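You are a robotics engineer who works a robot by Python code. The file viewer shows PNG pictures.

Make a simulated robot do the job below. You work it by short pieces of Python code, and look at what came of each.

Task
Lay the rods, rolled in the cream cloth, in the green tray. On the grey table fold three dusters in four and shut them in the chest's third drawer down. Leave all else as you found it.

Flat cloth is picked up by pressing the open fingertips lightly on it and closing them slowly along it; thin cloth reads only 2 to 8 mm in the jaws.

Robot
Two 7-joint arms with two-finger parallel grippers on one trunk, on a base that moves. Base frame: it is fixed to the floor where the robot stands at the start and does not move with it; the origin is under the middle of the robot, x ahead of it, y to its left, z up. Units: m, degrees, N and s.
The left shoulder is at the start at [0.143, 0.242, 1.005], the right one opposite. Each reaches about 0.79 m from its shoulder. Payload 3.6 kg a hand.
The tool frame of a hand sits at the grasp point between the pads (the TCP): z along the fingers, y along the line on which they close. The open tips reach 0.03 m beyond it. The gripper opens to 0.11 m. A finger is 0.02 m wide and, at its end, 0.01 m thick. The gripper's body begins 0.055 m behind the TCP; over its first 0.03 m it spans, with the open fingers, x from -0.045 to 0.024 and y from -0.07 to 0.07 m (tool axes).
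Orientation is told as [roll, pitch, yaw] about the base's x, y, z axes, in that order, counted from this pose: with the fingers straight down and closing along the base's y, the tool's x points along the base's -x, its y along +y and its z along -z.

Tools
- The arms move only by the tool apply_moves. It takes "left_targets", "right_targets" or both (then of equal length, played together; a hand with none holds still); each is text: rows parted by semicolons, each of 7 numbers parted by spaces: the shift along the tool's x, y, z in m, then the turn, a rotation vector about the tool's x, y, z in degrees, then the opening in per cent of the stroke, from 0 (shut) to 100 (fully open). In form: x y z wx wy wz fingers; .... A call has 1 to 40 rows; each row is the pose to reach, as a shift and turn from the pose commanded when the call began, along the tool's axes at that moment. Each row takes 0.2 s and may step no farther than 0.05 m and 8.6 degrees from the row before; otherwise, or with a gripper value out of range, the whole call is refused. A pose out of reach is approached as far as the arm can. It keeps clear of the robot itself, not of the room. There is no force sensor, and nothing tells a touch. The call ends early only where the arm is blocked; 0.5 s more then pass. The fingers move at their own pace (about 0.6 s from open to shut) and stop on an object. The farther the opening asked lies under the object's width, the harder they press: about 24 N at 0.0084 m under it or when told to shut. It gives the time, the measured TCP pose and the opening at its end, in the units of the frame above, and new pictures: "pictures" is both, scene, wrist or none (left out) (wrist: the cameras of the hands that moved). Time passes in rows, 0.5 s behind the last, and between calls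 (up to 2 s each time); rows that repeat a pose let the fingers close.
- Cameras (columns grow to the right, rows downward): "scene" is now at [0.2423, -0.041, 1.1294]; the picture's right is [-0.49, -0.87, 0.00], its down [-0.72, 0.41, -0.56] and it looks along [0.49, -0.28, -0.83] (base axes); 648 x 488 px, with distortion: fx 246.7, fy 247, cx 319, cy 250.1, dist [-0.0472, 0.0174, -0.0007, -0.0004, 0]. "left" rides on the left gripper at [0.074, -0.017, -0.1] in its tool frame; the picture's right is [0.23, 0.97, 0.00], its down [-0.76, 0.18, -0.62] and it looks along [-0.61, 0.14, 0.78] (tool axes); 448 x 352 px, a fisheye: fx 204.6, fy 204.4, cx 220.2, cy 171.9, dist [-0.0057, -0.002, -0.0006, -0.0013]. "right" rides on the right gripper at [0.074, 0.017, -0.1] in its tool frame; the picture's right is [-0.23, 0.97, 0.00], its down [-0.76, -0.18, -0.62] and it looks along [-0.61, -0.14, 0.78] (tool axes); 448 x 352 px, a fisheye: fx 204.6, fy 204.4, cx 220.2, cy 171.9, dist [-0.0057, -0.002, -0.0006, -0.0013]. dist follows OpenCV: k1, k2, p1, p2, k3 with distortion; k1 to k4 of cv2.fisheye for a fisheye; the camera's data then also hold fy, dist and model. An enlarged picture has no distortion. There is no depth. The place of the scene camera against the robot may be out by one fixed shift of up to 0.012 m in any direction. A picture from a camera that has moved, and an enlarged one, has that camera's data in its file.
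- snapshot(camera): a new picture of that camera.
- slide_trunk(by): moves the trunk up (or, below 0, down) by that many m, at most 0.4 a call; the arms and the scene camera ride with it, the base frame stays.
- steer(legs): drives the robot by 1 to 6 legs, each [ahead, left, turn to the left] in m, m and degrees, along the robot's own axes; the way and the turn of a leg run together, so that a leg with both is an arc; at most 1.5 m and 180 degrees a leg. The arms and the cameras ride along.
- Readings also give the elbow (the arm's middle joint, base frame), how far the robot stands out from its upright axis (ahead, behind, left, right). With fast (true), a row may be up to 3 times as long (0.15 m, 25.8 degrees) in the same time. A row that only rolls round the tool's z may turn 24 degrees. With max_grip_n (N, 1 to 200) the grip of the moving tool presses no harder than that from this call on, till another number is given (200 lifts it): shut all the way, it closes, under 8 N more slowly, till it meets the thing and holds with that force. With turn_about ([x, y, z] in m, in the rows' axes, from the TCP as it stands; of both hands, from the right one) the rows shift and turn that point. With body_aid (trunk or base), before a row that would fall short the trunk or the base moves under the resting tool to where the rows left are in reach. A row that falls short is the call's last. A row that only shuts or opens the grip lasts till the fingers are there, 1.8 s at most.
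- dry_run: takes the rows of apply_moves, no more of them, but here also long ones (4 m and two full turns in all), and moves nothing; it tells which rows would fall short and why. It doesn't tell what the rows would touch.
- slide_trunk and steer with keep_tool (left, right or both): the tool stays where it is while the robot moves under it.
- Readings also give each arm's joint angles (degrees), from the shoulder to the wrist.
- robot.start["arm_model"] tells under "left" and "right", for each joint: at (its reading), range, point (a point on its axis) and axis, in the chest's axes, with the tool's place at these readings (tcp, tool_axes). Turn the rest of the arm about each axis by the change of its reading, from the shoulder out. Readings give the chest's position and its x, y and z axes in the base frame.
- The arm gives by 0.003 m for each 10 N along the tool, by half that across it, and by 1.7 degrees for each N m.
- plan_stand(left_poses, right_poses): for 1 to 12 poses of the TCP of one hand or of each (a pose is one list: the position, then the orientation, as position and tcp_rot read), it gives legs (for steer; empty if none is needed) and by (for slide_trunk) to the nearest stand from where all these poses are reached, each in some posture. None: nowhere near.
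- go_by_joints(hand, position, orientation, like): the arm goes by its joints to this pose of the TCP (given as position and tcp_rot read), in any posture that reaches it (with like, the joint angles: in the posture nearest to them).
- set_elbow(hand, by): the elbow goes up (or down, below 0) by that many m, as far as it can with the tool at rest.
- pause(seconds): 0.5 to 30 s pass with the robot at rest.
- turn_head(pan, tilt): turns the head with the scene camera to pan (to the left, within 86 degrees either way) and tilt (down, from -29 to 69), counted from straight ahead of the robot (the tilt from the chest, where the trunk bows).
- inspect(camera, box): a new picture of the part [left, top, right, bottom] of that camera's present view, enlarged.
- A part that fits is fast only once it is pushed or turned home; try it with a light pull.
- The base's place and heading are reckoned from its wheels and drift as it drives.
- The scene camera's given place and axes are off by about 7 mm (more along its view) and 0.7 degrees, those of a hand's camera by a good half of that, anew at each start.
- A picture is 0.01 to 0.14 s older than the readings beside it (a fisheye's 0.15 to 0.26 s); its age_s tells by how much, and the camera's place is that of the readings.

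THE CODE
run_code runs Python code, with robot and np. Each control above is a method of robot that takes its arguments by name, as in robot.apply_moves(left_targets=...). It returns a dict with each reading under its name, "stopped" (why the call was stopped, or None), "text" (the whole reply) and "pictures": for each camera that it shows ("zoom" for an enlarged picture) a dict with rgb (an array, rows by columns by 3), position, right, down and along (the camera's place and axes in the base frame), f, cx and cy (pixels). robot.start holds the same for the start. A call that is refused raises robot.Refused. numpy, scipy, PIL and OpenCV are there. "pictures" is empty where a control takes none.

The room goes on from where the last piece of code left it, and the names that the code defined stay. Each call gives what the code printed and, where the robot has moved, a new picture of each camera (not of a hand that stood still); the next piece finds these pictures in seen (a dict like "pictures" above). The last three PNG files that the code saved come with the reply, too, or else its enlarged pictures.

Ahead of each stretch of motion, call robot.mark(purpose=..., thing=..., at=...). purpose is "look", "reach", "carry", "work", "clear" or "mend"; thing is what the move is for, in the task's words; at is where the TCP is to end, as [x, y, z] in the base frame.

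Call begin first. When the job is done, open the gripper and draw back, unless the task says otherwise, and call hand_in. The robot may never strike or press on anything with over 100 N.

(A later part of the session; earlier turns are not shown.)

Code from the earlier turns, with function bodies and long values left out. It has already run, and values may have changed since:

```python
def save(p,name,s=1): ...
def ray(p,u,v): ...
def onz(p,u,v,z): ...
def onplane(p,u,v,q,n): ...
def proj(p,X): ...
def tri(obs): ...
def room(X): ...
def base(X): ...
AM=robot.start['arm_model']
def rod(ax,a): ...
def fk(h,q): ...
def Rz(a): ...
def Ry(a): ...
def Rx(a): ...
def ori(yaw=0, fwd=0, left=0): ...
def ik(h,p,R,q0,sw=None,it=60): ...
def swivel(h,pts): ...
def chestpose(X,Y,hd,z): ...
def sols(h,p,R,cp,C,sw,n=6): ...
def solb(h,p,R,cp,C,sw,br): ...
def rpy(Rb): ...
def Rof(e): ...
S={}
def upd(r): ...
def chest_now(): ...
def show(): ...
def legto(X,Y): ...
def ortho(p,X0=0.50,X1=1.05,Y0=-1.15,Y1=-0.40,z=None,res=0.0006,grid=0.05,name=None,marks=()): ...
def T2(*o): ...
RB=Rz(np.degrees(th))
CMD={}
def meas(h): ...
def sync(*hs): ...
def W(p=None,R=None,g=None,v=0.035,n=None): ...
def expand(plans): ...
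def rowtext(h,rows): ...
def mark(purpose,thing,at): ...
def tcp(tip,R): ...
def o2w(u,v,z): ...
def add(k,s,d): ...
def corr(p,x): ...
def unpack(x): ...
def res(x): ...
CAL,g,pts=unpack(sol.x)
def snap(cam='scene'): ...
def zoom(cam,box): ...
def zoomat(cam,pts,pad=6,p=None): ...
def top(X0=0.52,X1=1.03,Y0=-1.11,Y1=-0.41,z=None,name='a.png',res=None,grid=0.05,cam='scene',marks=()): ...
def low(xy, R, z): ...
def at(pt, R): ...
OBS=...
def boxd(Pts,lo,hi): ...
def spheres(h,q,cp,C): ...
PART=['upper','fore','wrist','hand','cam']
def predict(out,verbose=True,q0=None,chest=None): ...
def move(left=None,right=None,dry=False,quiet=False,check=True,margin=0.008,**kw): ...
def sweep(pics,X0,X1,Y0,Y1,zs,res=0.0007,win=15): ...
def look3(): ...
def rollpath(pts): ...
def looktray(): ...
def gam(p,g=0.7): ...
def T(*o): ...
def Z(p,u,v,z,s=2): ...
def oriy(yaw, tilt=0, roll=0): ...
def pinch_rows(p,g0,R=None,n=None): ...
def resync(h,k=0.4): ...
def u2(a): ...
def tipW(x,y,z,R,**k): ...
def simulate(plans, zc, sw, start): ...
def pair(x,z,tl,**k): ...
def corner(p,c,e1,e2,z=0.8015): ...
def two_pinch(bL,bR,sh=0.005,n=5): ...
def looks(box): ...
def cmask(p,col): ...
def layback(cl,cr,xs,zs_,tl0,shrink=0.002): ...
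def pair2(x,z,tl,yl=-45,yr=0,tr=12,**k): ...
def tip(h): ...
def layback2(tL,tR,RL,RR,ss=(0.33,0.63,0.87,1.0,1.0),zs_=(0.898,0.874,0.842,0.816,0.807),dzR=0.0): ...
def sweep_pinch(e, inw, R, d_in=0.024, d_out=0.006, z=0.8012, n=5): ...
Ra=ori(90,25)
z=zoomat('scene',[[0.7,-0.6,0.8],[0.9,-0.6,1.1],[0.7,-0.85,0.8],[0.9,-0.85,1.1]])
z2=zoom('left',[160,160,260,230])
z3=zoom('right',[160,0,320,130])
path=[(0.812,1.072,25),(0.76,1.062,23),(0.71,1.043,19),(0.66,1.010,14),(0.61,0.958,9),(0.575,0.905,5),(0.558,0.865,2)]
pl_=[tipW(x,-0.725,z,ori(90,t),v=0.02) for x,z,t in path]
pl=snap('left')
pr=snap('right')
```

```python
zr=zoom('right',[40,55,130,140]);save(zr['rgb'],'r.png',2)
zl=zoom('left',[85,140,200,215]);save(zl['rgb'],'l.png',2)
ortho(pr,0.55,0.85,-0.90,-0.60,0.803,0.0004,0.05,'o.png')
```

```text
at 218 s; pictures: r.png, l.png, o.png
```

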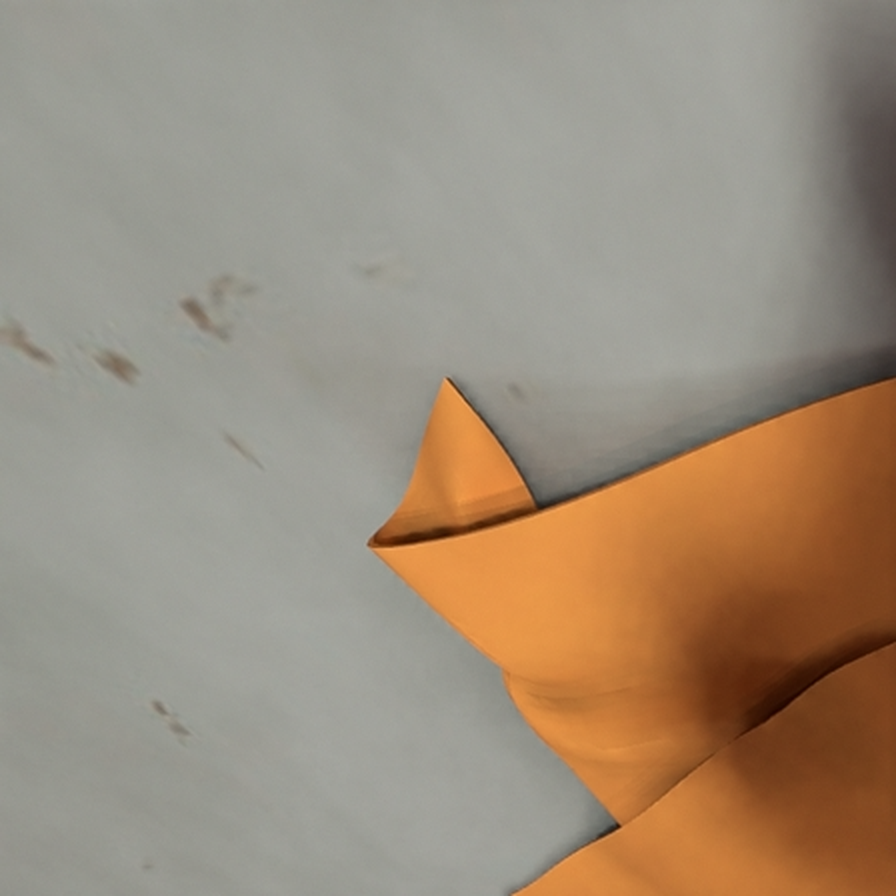

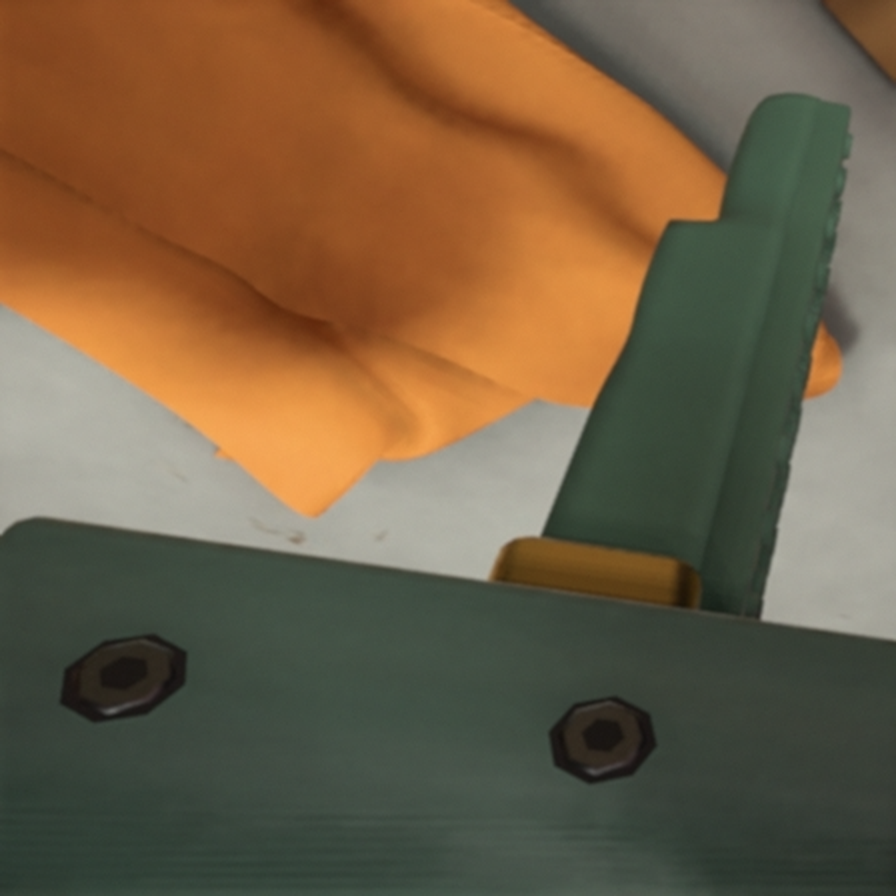

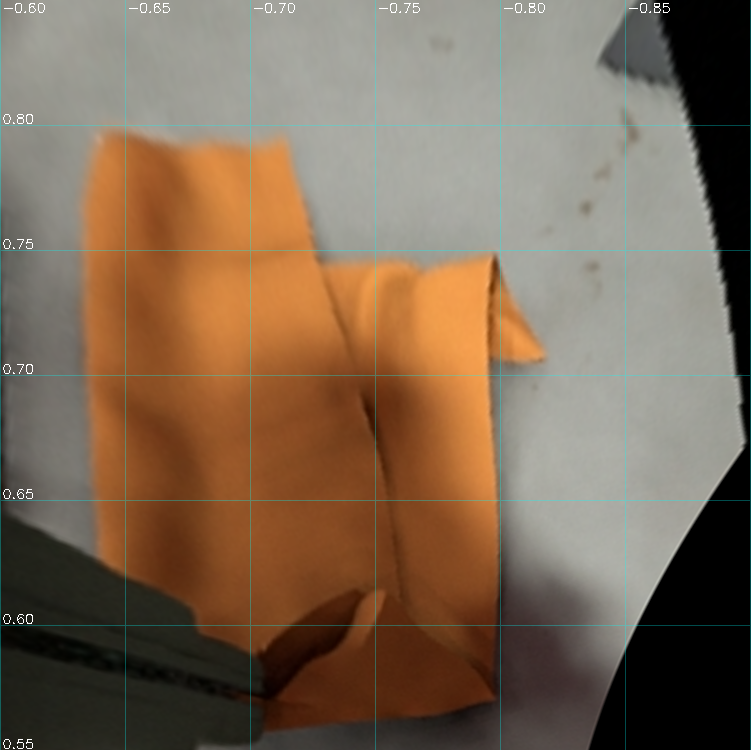

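```python
print(PART)
cp,C=chest_now()
for h in('left','right'):
    A=spheres(h,S[h+'_joint angles'],cp,C);print(h);print(A.round(3))
    print([(j['range']) for j in robot.start['arm_model'][h]['joints']] if 'joints' in robot.start['arm_model'][h] else robot.start['arm_model'][h].keys())
```

```text
['upper', 'fore', 'wrist', 'hand', 'cam']
left
[[ 0.336 -0.373  1.389  0.06   0.   ]
 [ 0.387 -0.353  1.358  0.06   0.   ]
 [ 0.438 -0.333  1.328  0.06   0.   ]
 [ 0.489 -0.313  1.297  0.06   0.   ]
 [ 0.54  -0.293  1.267  0.06   0.   ]
 [ 0.591 -0.273  1.236  0.06   0.   ]
 [ 0.595 -0.314  1.223  0.047  1.   ]
 [ 0.6   -0.361  1.207  0.047  1.   ]
 [ 0.604 -0.408  1.192  0.047  1.   ]
 [ 0.609 -0.454  1.177  0.047  1.   ]
 [ 0.613 -0.501  1.162  0.047  1.   ]
 [ 0.618 -0.547  1.147  0.055  1.   ]
 [ 0.628 -0.547  1.098  0.043  2.   ]
 [ 0.605 -0.586  1.021  0.022  3.   ]
 [ 0.599 -0.586  1.05   0.022  3.   ]
 [ 0.643 -0.547  1.029  0.022  3.   ]
 [ 0.637 -0.547  1.059  0.022  3.   ]
 [ 0.681 -0.508  1.038  0.022  3.   ]
 [ 0.674 -0.508  1.067  0.022  3.   ]
 [ 0.658 -0.567  1.053  0.022  3.   ]
 [ 0.567 -0.502  1.049  0.024  4.   ]]
dict_keys(['at', 'range', 'point', 'axis', 'slides', 'tcp', 'tool_axes'])
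right
[[ 0.308 -0.856  1.389  0.06   0.   ]
 [ 0.313 -0.869  1.327  0.06   0.   ]
 [ 0.319 -0.881  1.266  0.06   0.   ]
 [ 0.324 -0.894  1.205  0.06   0.   ]
 [ 0.329 -0.906  1.144  0.06   0.   ]
 [ 0.334 -0.919  1.083  0.06   0.   ]
 [ 0.367 -0.89   1.083  0.047  1.   ]
 [ 0.403 -0.857  1.083  0.047  1.   ]
 [ 0.439 -0.824  1.083  0.047  1.   ]
 [ 0.476 -0.79   1.083  0.047  1.   ]
 [ 0.512 -0.757  1.083  0.047  1.   ]
 [ 0.548 -0.724  1.083  0.055  1.   ]
 [ 0.55  -0.724  1.033  0.043  2.   ]
 [ 0.608 -0.724  0.966  0.022  3.   ]
 [ 0.607 -0.724  0.996  0.022  3.   ]
 [ 0.553 -0.724  0.963  0.022  3.   ]
 [ 0.552 -0.724  0.993  0.022  3.   ]
 [ 0.498 -0.724  0.961  0.022  3.   ]
 [ 0.497 -0.724  0.991  0.022  3.   ]
 [ 0.553 -0.696  0.983  0.022  3.   ]
 [ 0.535 -0.806  0.997  0.024  4.   ]]
dict_keys(['at', 'range', 'point', 'axis', 'slides', 'tcp', 'tool_axes'])
at 218 s; pictures: none, as the robot has not moved
```

```python
print(AM['right']['range'])
for y in(-0.74,-0.80):
  for xx,t in((0.50,25),(0.50,35),(0.485,30),(0.50,12)):
    pl_=[tipW(0.56,-0.73,0.96,ori(90,10)),tipW(0.54,y,1.04,ori(90,t)),tipW(xx,y,1.06,ori(90,t)),tipW(xx,y,0.95,ori(90,10)),tipW(xx,y,0.87,ori(90,0))]
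    print(y,xx,t);move(right=pl_,dry=True)
```

```text
[[-66.0, 170.0], [-23.0, 147.0], [-147.0, 147.0], [2.0, 144.0], [-164.0, 164.0], [-164.0, 164.0], [-172.0, 172.0]]
-0.74 0.5 25
 pred right 15 rows bad [5, 6, 7, 8] elbow [ 0.25 -0.95  1.08] [ 0.33 -0.91  1.09] q [-13, 13, -50, 113, 41, -150, -5] [2, 22, -40, 144, 55, -118, 8]
  right hand would fall short: row 5, 6, 7, 8, 9, 10, 11 (row 5: the arm would meet the robot's body; short by 0.007 m and 1.0 degrees; another posture of the arm reaches the last pose; with body_aid the robot looks for a place from which the rows are in reach)
-0.74 0.5 35
 pred right 16 rows bad [6, 7, 8, 9, 10] elbow [ 0.26 -0.97  1.08] [ 0.33 -0.91  1.1 ] q [-11, 13, -62, 113, 18, -138, -5] [2, 26, -40, 144, 55, -118, 8]
  right hand would fall short: row 5, 6, 7, 8, 9, 10, 11, 12 (row 5: the arm would meet the robot's body; short by 0.006 m and 2.0 degrees; another posture of the arm reaches the last pose; with body_aid the robot looks for a place from which the rows are in reach)
-0.74 0.485 30
 pred right 15 rows bad [5, 6, 7, 8, 9] elbow [ 0.24 -0.95  1.08] [ 0.33 -0.91  1.1 ] q [-13, 13, -60, 113, 26, -140, -5] [2, 23, -40, 144, 55, -117, 9]
  right hand would fall short: row 5, 6, 7, 8, 9, 10, 11, 12 (row 5: the arm would meet the robot's body; short by 0.015 m and 4.0 degrees; another posture of the arm reaches the last pose; with body_aid the robot looks for a place from which the rows are in reach)
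-0.74 0.5 12
 pred right 15 rows bad [5, 6, 7, 8] elbow [ 0.22 -0.92  1.08] [ 0.33 -0.75  1.11] q [-22, -16, -43, 113, 38, -164, -17] [2, 15, -27, 144, 65, -120, 8]
  right hand would fall short: row 7, 8, 9, 10, 11, 12, 13 (row 7: joint 4 at its end (1 is at the shoulder); short by 0.006 m and 0.0 degrees; another posture of the arm reaches the last pose; with body_aid the robot looks for a place from which the rows are in reach)
-0.8 0.5 25
 pred right 16 rows bad [5, 6, 7, 8, 9, 10] elbow [ 0.24 -1.    1.08] [ 0.33 -0.91  1.12] q [-17, 13, -43, 113, 47, -138, -10] [2, 32, -36, 144, 55, -113, 5]
  right hand would fall short: row 6, 7, 8, 9, 10, 11 (row 6: joint 4 at its end (1 is at the shoulder); short by 0.004 m and 1.0 degrees; another posture of the arm reaches the last pose; with body_aid the robot looks for a place from which the rows are in reach)
-0.8 0.5 35
 pred right 16 rows bad [5, 6, 7, 8, 9, 10] elbow [ 0.24 -1.05  1.08] [ 0.33 -0.91  1.16] q [-17, 13, -50, 113, 20, -138, -9] [2, 44, -40, 144, 55, -112, 5]
  tight {('right', 'door'): (0.004, 'upper', 8)}
  right hand would fall short: row 6, 7, 8, 9, 10, 11 (row 6: joint 4 at its end (1 is at the shoulder); short by 0.011 m and 2.0 degrees; another posture of the arm reaches the last pose; with body_aid the robot looks for a place from which the rows are in reach)
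-0.8 0.485 30
 pred right 16 rows bad [5, 6, 7, 8, 9, 10, 11] elbow [ 0.23 -1.04  1.08] [ 0.33 -0.91  1.15] q [-20, 13, -46, 113, 28, -138, -8] [2, 42, -40, 144, 55, -111, 5]
  tight {('right', 'door'): (0.015, 'upper', 8)}
  right hand would fall short: row 6, 7, 8, 9, 10, 11, 12 (row 6: joint 4 at its end (1 is at the shoulder); short by 0.008 m and 1.0 degrees; another posture of the arm reaches the last pose; with body_aid the robot looks for a place from which the rows are in reach)
-0.8 0.5 12
 pred right 16 rows bad [5, 6, 7, 8, 9, 10] elbow [ 0.27 -1.04  1.08] [ 0.36 -0.88  1.14] q [-10, 8, -48, 113, 51, -164, -9] [11, 40, -25, 144, 101, -112, 50]
  tight {('right', 'door'): (0.017, 'upper', 8)}
  right hand would fall short: row 7, 8, 9, 10, 11 (row 7: joint 4, 6 at its end (1 is at the shoulder); short by 0.009 m and 0.0 degrees; another posture of the arm reaches the last pose; with body_aid the robot looks for a place from which the rows are in reach)
at 218 s; pictures: scene
```

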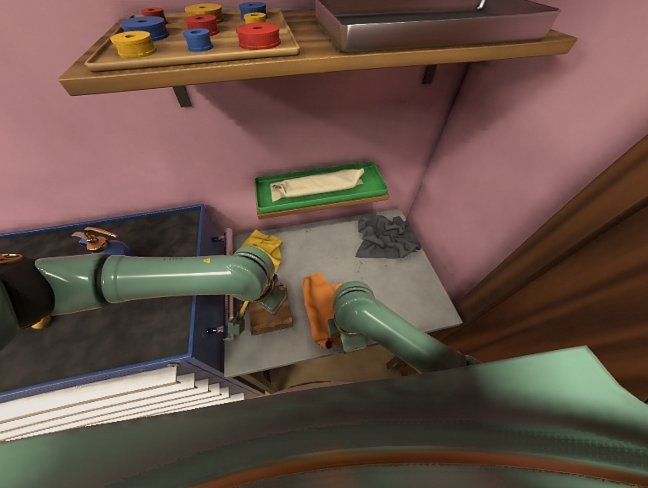

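```python
zb=zoom('right',[330,130,448,330]);save(zb['rgb'],'r.png',2)
zb2=zoom('left',[0,0,200,200]);save(zb2['rgb'],'l.png',2)
print([Z(pr,995,640,zz,2.5).round(2) for zz in(0,0.3,0.6)],[Z(pr,975,550,zz,2.5).round(2) for zz in(0,0.3,0.6)])
print(room(pr['position']))
save(robot.start['pictures']['scene']['rgb'],'s0.png',1.5)
print(S['text'] if 'text' in S else list(S))
```

```text
[array([-1.82,  2.41,  0.  ]), array([-1.11,  1.44,  0.3 ]), array([-0.39,  0.47,  0.6 ])] [array([-0.9,  1. ,  0. ]), array([-0.47,  0.46,  0.3 ]), array([-0.03, -0.09,  0.6 ])]
[ 0.538  -0.7986  0.993 ]
['stopped', 'time', 'left_position', 'left_tcp_rot', 'left_finger_gap', 'left_joint angles', 'left_elbow', 'right_position', 'right_tcp_rot', 'right_finger_gap', 'right_joint angles', 'right_elbow', 'trunk travel left (down, up)', 'robot x, y, heading', 'stands out', 'chest position', 'chest axes', 'head pan, tilt', "left joints allow a turn about the tool's z of", 'left hand out of reach, approached as far as the arm can', "right joints allow a turn about the tool's z of"]
at 218 s; pictures: r.png, l.png, s0.png
```

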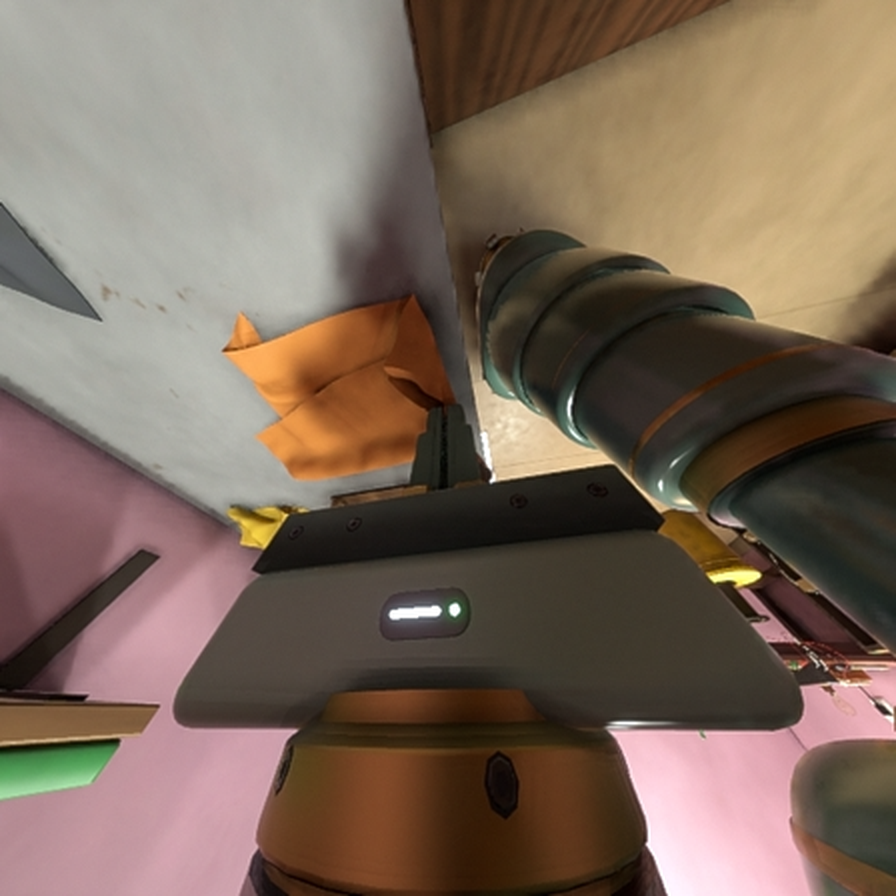

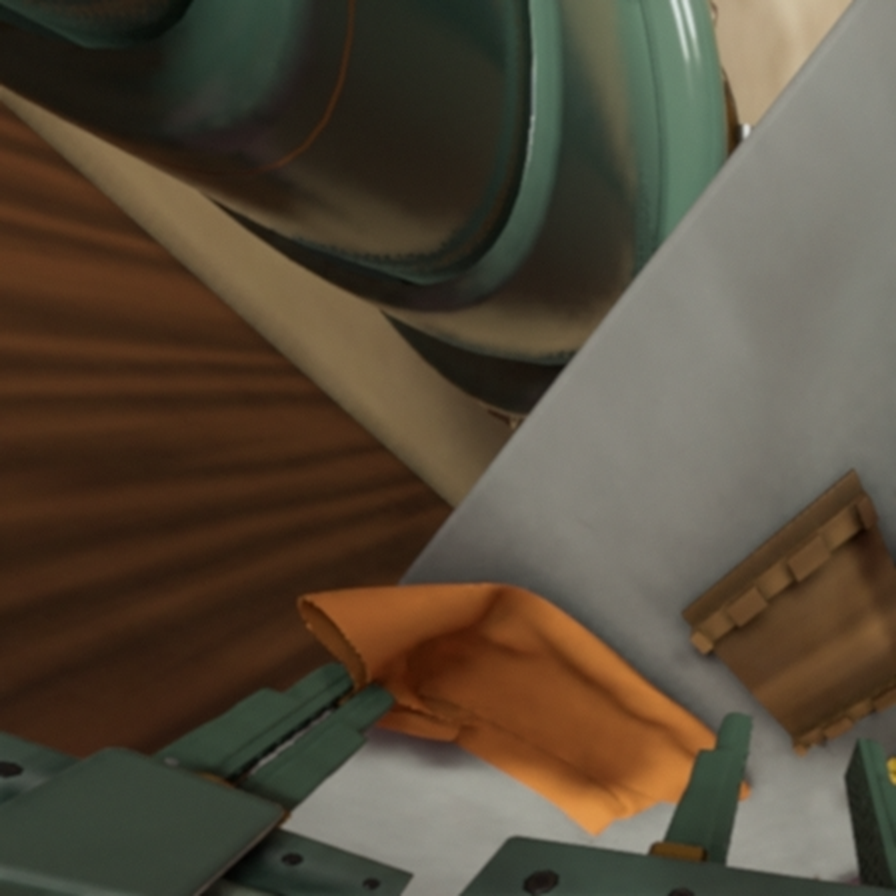

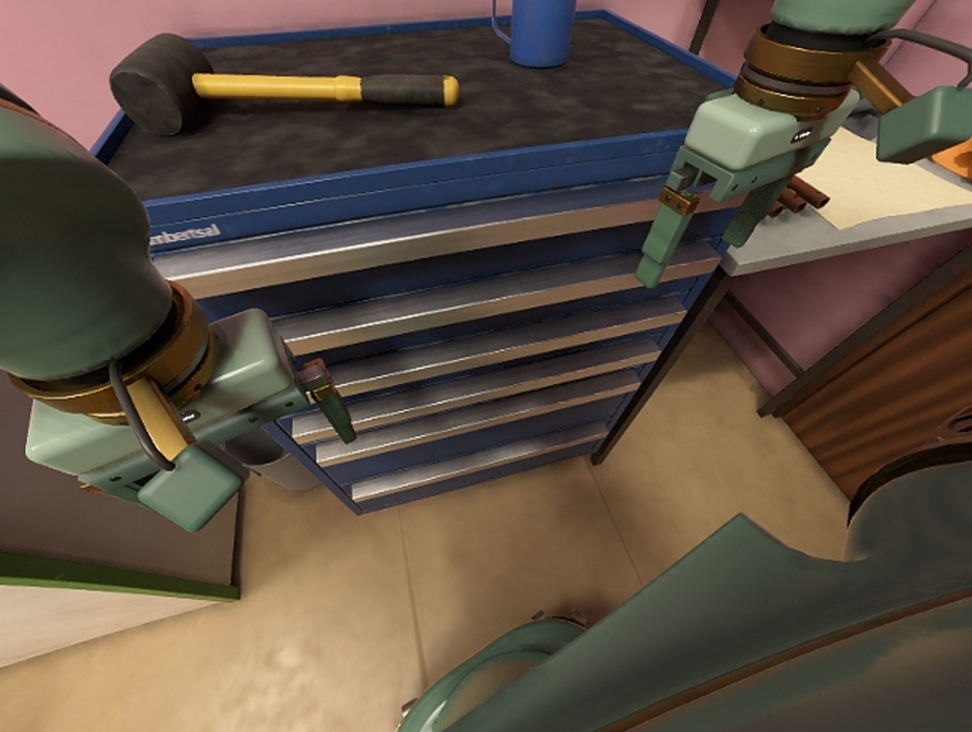

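```python
p0=robot.start['pictures']['scene']
def onY(p,u,v,Y,s):
    a=room(p['position']);b=Z(p,u,v,a[2]-0.1,s);d=b-a;return a+d*(Y-a[1])/d[1]
try:
    p0c=corr(p0,CAL['scene'])
except Exception as e: print(e);p0c=p0
print([onY(p0c,955,425,Y,1.5).round(3) for Y in(-1.05,-1.08,-1.12)])
im=p0['rgb'][230:340,560:648];save(im,'a.png',8)
zb=zoom('right',[300,0,448,130]);save(zb['rgb'],'r.png',1.5)
zs=zoom('scene',[520,150,648,400]);save(zs['rgb'],'z.png',1.5)
```

```text
[array([ 0.314, -1.05 ,  0.423]), array([ 0.316, -1.08 ,  0.404]), array([ 0.319, -1.12 ,  0.378])]
at 218 s; pictures: a.png, r.png, z.png
```

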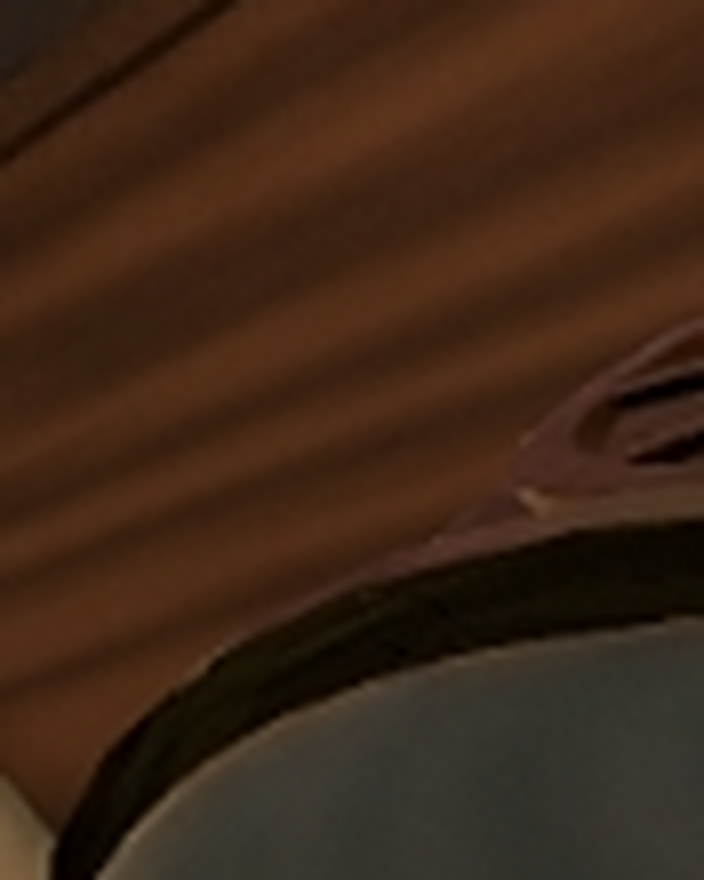

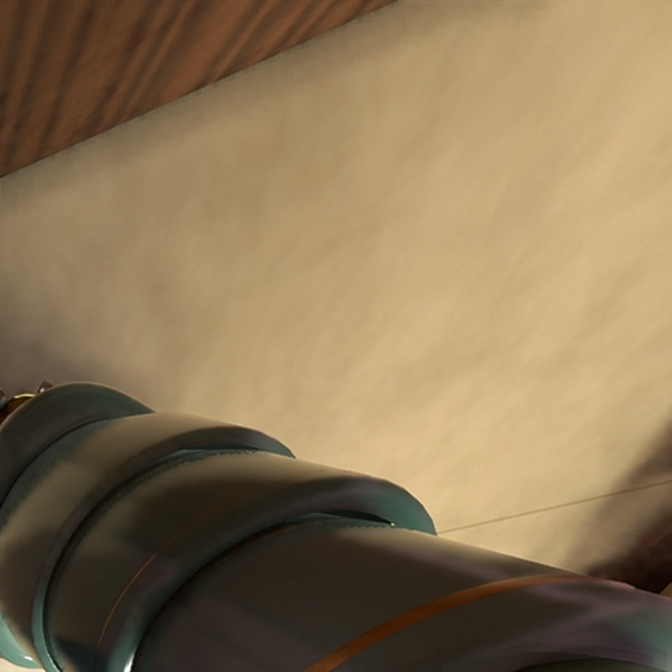

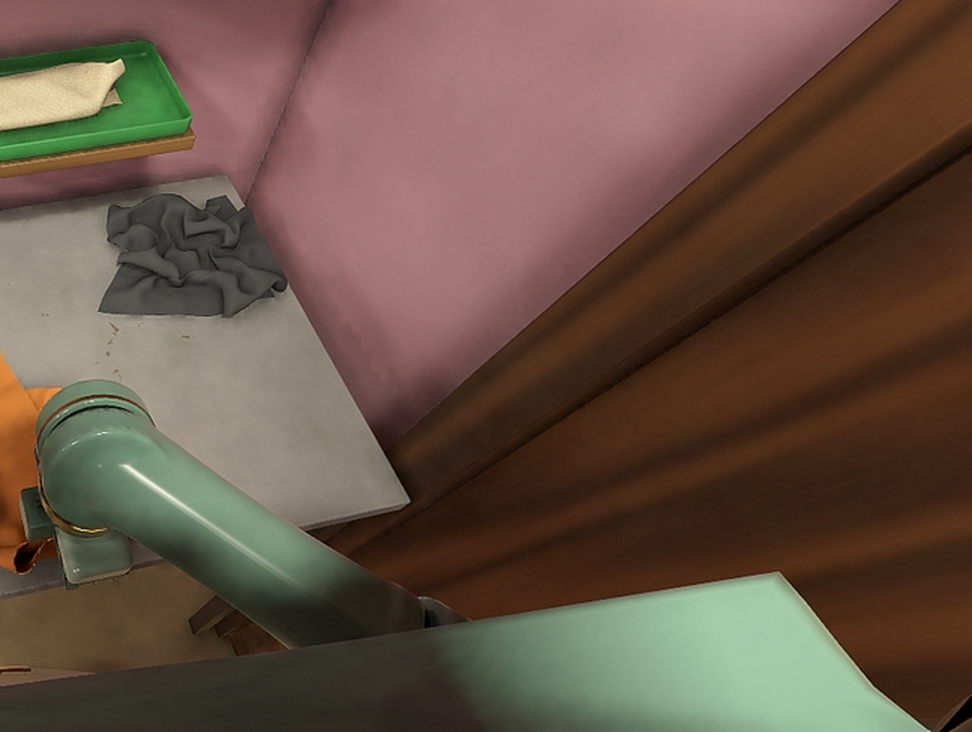

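```python
def chest_at(zc,bx=None,by=None):
    x,y,hd=S['robot x, y, heading'];b=room([x,y,0]);f=max((1.341-zc)/(0.3303),-0.15)
    if bx is not None:b[0]=bx
    if by is not None:b[1]=by
    cp=base(np.array([b[0],b[1],zc])+Rz(hd+15)@[0.015+f*0.07+0.04*max(f,0)**2,0,0]);C=Rz(hd)@Ry(2.6+f*12+5.6*max(f,0)**2)
    return cp,C,b
def scan(h,p,R,zc,bx=None,by=None,sws=range(0,121,15)):
    cp,C,b=chest_at(zc,bx,by);o=[]
    for sw in sws:
        q=solb(h,base(p),RB@R,cp,C,sw,-1)
        if q is None: continue
        A=spheres(h,q,cp,C);c=min((boxd(A[:,:3],lo,hi)-A[:,3]).min() for lo,hi in OBS.values())
        tor=(np.linalg.norm(A[3:,:2]-b[:2],axis=1)-A[3:,3]).min()
        o.append((sw,q.round().astype(int).tolist(),A[5,:3].round(2).tolist(),round(c,3),round(tor,2)))
    return o
for bx in(0.2966,0.22):
  for zc in(1.25,1.15):
    for x in(0.545,0.33):
        R=ori(-90,60);o=scan('left',tcp([x,-0.2,0.735],R),R,zc,bx,sws=(30,60,90))
        print(bx,zc,x);[print('   ',r) for r in o]
```

```text
0.2966 1.25 0.545
    (30, [-24, -14, 54, 97, 102, -61, -168], [0.22, -0.42, 0.97], np.float64(0.012), np.float64(0.15))
0.2966 1.25 0.33
    (30, [-9, -16, 113, 81, 121, -130, -162], [0.27, -0.43, 0.96], np.float64(0.194), np.float64(0.12))
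0.2966 1.15 0.545
    (30, [-27, -19, 60, 120, 102, -71, -149], [0.22, -0.45, 0.9], np.float64(0.012), np.float64(0.13))
    (60, [-47, -3, 39, 120, 107, -39, -158], [0.15, -0.36, 0.96], np.float64(0.012), np.float64(0.19))
0.2966 1.15 0.33
    (30, [-9, -20, 117, 99, 144, -146, -134], [0.27, -0.46, 0.87], np.float64(0.147), np.float64(0.1))
0.22 1.25 0.545
    (30, [-25, -2, 36, 96, 94, -39, -161], [0.15, -0.36, 0.97], np.float64(0.012), np.float64(0.19))
    (90, [-37, 39, -3, 96, -98, -16, 56], [0.15, -0.18, 1.05], np.float64(0.012), np.float64(0.3))
0.22 1.25 0.33
    (30, [-10, -22, 97, 90, 113, -109, -166], [0.2, -0.46, 0.96], np.float64(0.227), np.float64(0.1))
0.22 1.15 0.545
    (30, [-30, -5, 42, 120, 86, -49, -138], [0.13, -0.38, 0.9], np.float64(0.012), np.float64(0.18))
    (60, [-44, 16, 27, 120, 76, -19, -129], [0.1, -0.27, 0.96], np.float64(0.012), np.float64(0.24))
    (90, [-54, 39, 15, 120, -64, -13, 22], [0.13, -0.17, 1.02], np.float64(0.012), np.float64(0.3))
0.22 1.15 0.33
at 218 s; pictures: none, as the robot has not moved
```

```python
looks_before=top(0.52,1.03,-1.10,-0.38,0.80,'a.png')
mark('mend','orange duster',[0.418,-0.725,0.895])
r=upd(robot.steer(legs=[legto(0.157,-0.615)]));sync();CMD['right'][2]=0.0;show()
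pl_=[tipW(0.44,-0.735,0.96,ori(90,8),v=0.03),tipW(0.455,-0.74,1.045,ori(90,12),v=0.03)]
move(right=pl_,dry=True)
```

```text
a.png X=1.030-v*0.000576 Y=-0.380-u*0.000576
t 219.5 stop None base [ 0.1576 -0.6137] -3.6 chest [ 0.171  -0.6129  1.389 ] out [0.403, 0.284, 0.419, 0.371]
  left [ 0.5247 -0.5477  0.9606] z [ 0.21  0.   -0.98] y [0.69 0.71 0.15] gap 0.0401 elb [ 0.458 -0.274  1.235] q [61.0, 27.0, -101.0, 106.0, 70.0, -90.0, 74.0] sw 84
  right [ 0.4235 -0.7237  0.8948] z [ 0.03 -0.   -1.  ] y [-1.    0.01 -0.03] gap 0.0019 elb [ 0.201 -0.916  1.082] q [3.0, 15.0, -45.0, 105.0, 49.0, -116.0, -8.0] sw 19
 pred right 7 rows bad [5] elbow [ 0.17 -0.92  1.08] [ 0.2  -0.75  1.09] q [-6, -18, -43, 110, 48, -164, -17] [3, 15, -21, 134, 65, -122, 6]
  every row is in reach
at 219 s; pictures: scene, right, left, a.png
```

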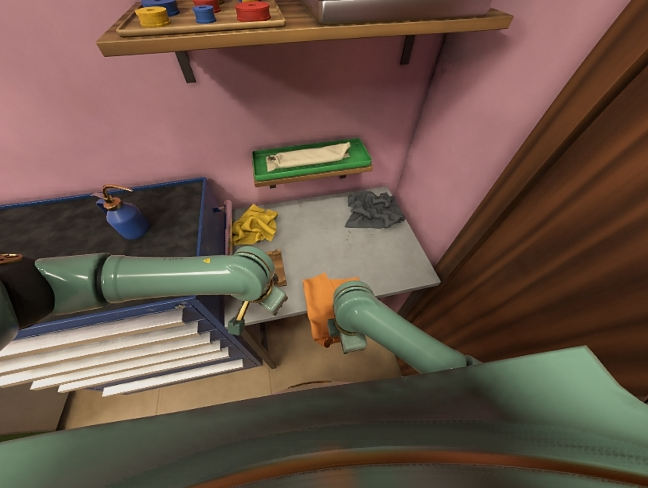

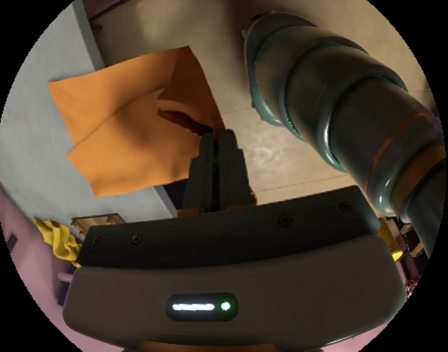

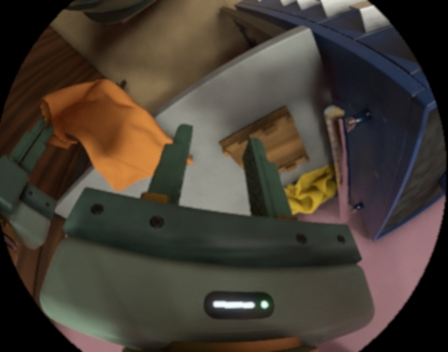

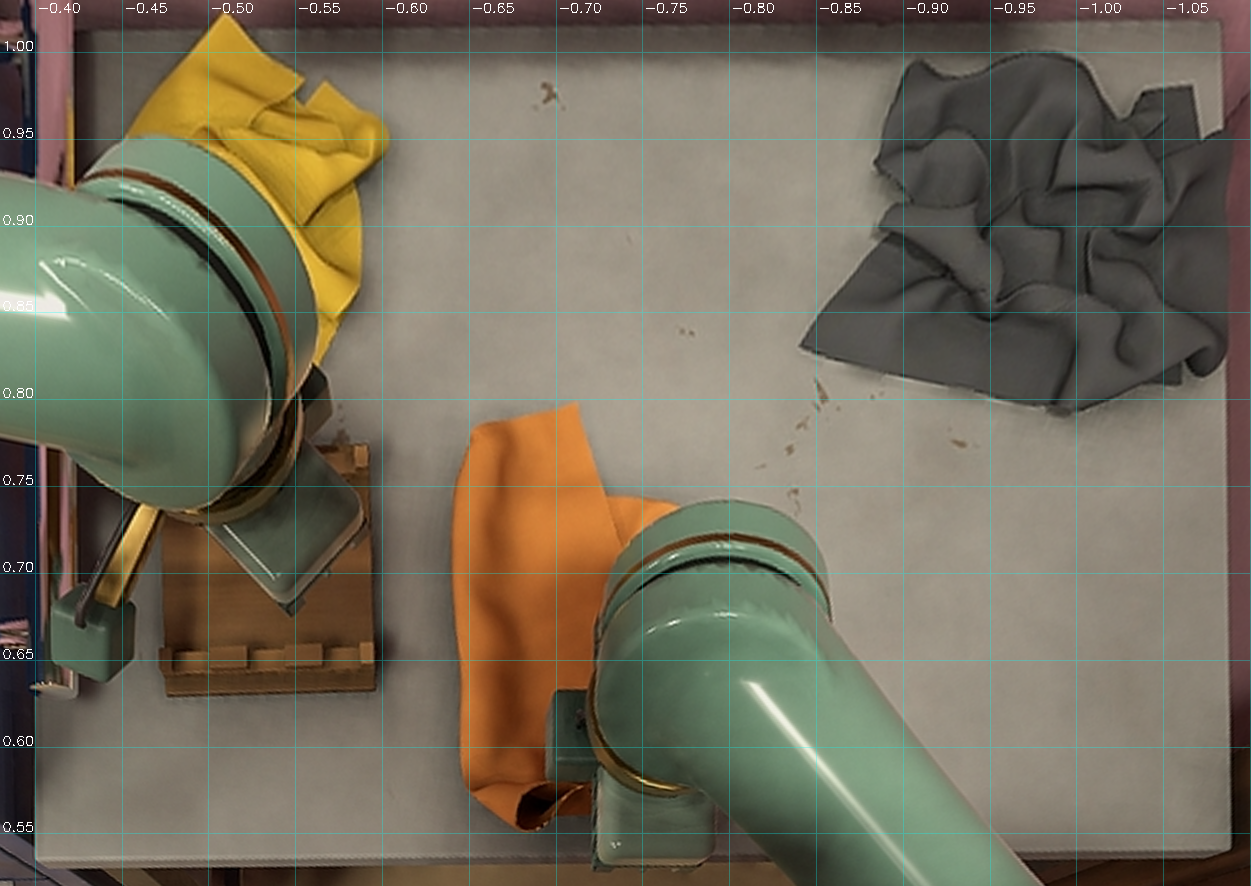

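```python
pr=snap('right');save(pr['rgb'],'r.png',2.5)
top(0.40,1.03,-1.10,-0.38,0.80,'top.png')
zl=zoom('left',[30,60,210,210]);save(zl['rgb'],'l.png',2)
```

```text
top.png X=1.030-v*0.000663 Y=-0.380-u*0.000663
at 219 s; pictures: r.png, top.png, l.png
```

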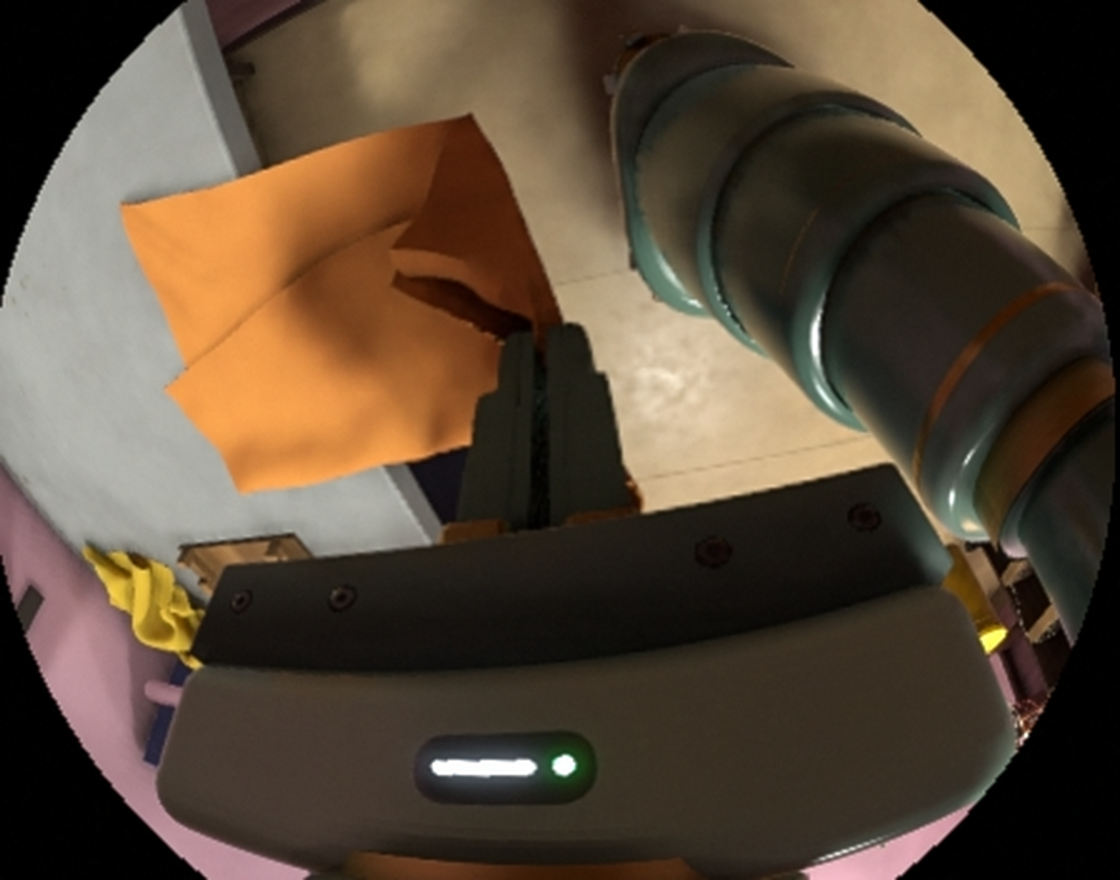

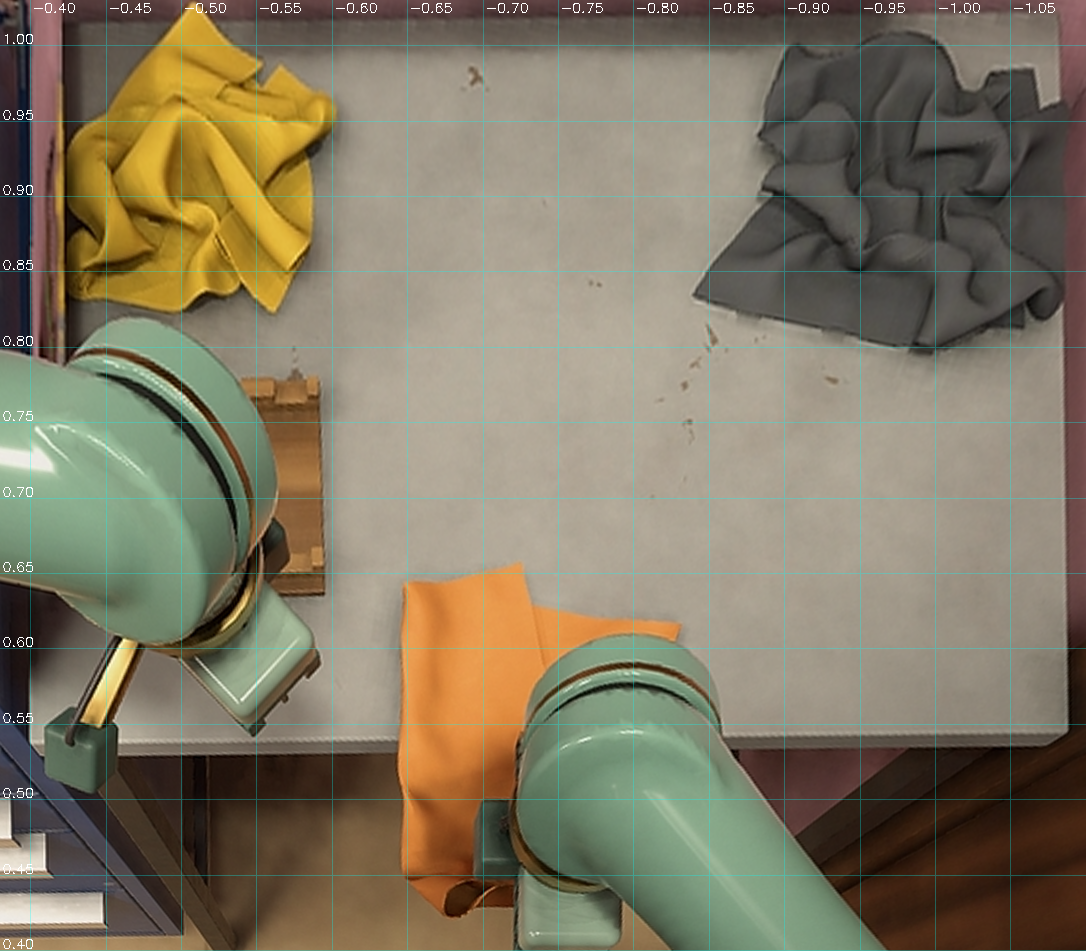

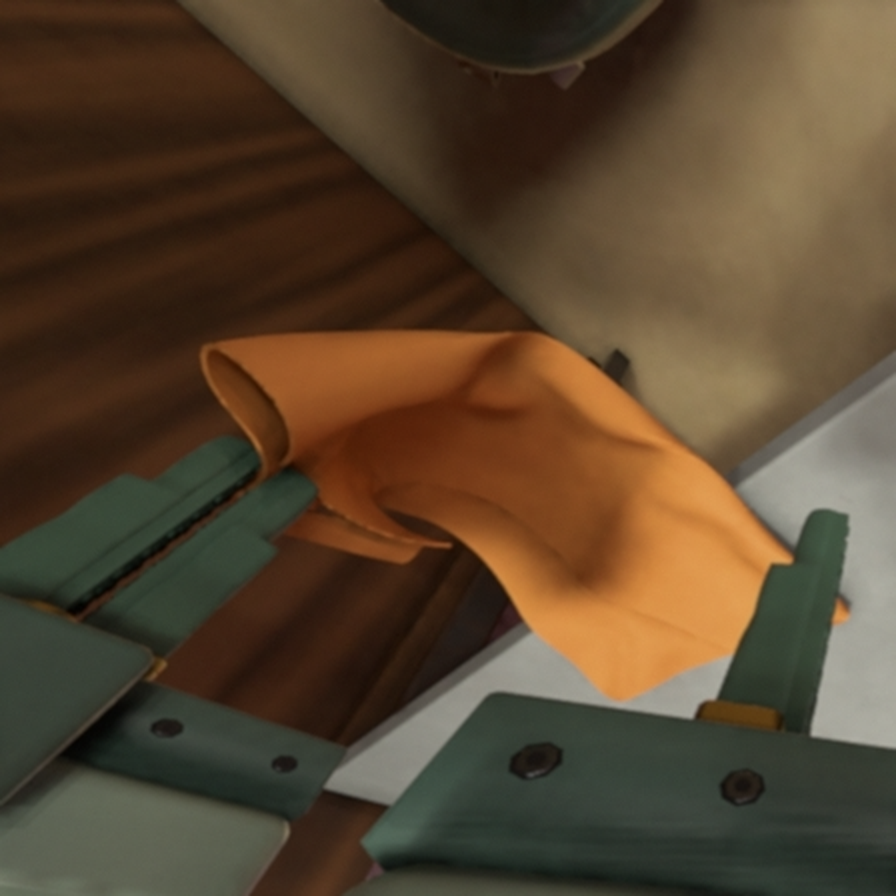

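```python
pl_=[tipW(0.43,-0.735,0.95,ori(90,8),v=0.03),tipW(0.445,-0.745,1.02,ori(90,14),v=0.025)]
move(right=pl_,dry=True)
mark('mend','orange duster',pl_[-1]['p'])
move(right=pl_)
pr=snap('right');save(pr['rgb'],'r.png',2)
pl=snap('left');save(pl['rgb'],'l.png',2)
```

```text
pred right 6 rows bad [] elbow [ 0.19 -0.92  1.08] [ 0.2  -0.87  1.08] q [-1, 6, -43, 112, 51, -159, -5] [2, 15, -33, 134, 66, -122, 7]
  every row is in reach
right at [ 0.4368 -0.7453  1.05  ] err mm [-0.9 -0.3  0.9] rot [ 0.1  0.1 -0.1] gap 0.0019 elb [ 0.18 -0.87  1.08] q [-1, 5, -32, 134, 66, -160, 7] chest z 1.389
at 222 s; pictures: scene, right, r.png, l.png
```

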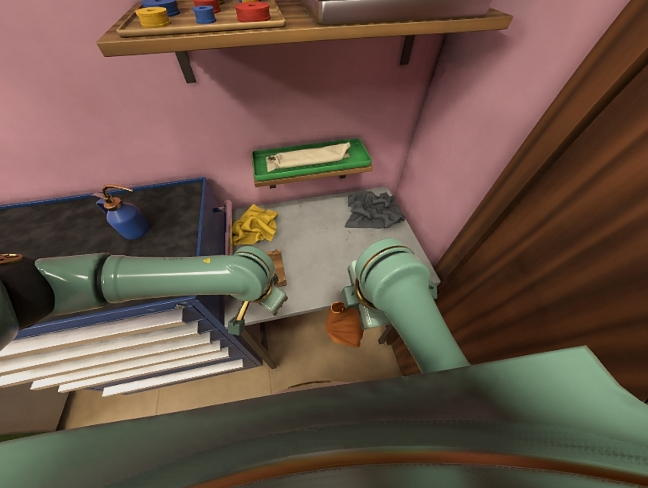

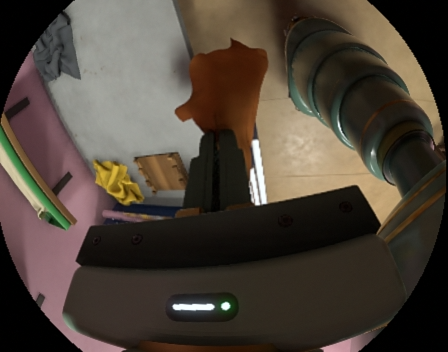

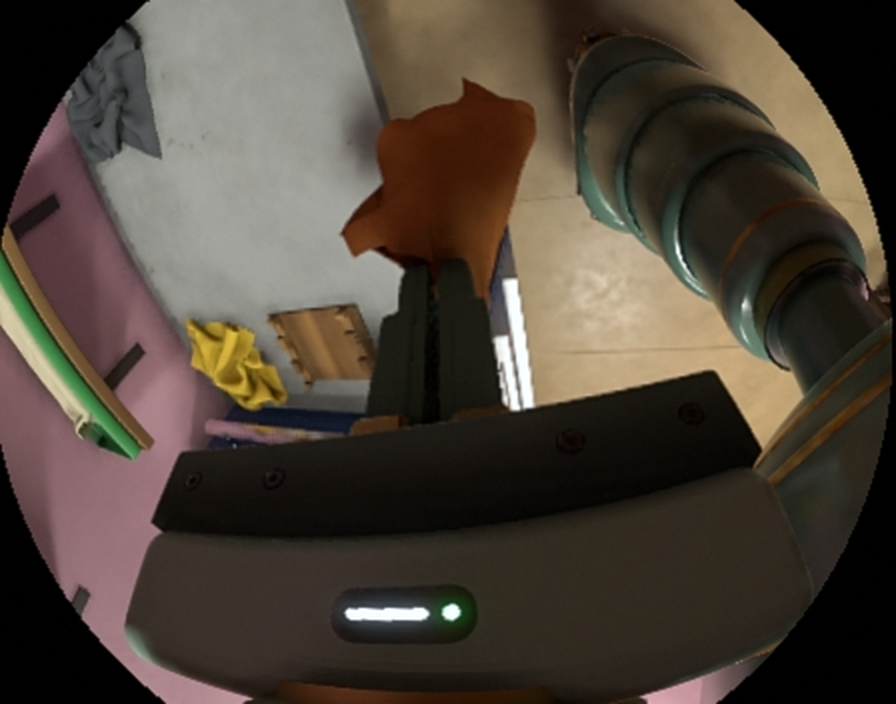

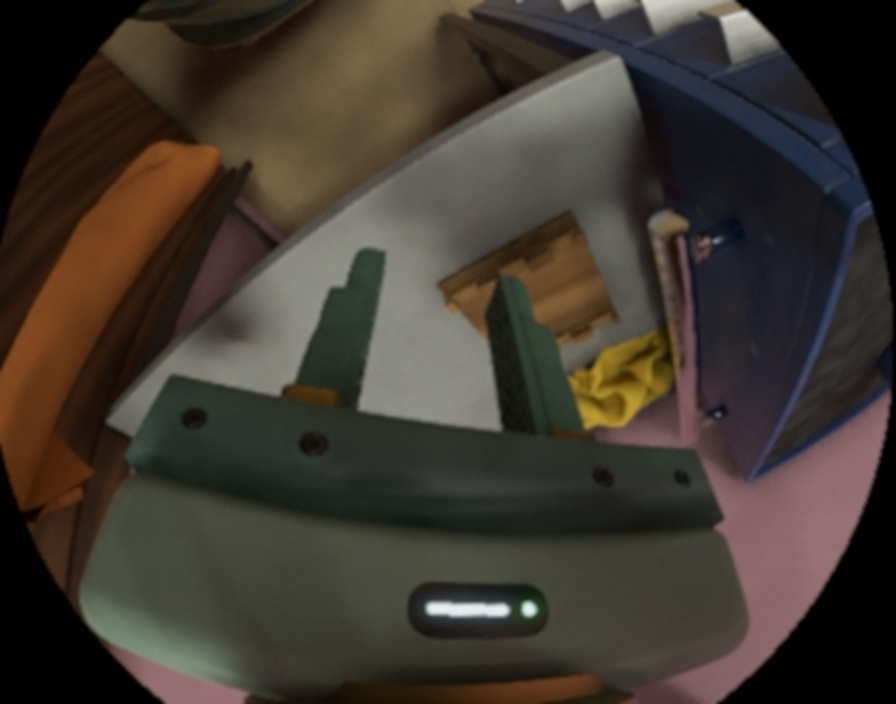

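```python
pl_=[tipW(0.445,-0.74,0.92,ori(90,5),v=0.035),tipW(0.46,-0.735,0.875,ori(90,0),v=0.03),tipW(0.52,-0.735,0.858,ori(90,0),v=0.025),tipW(0.60,-0.735,0.85,ori(90,4),v=0.02)]
move(right=pl_,dry=True)
mark('mend','orange duster',[0.735,-0.735,0.88])
move(right=pl_)
pr=snap('right');save(pr['rgb'],'r.png',2)
pl=snap('left');save(pl['rgb'],'l.png',2)
```

```text
pred right 12 rows bad [] elbow [ 0.2  -0.92  1.08] [ 0.34 -0.88  1.12] q [2, 6, -43, 66, 50, -146, -28] [30, 16, -36, 128, 63, -98, 5]
  every row is in reach
right at [ 0.5983 -0.7352  0.8782] err mm [ 0.4 -0.2 -1.7] rot [-0.   0.   0.1] gap 0.0019 elb [ 0.34 -0.88  1.12] q [29, 6, -42, 66, 50, -97, -28] chest z 1.389
at 229 s; pictures: scene, right, r.png, l.png
```

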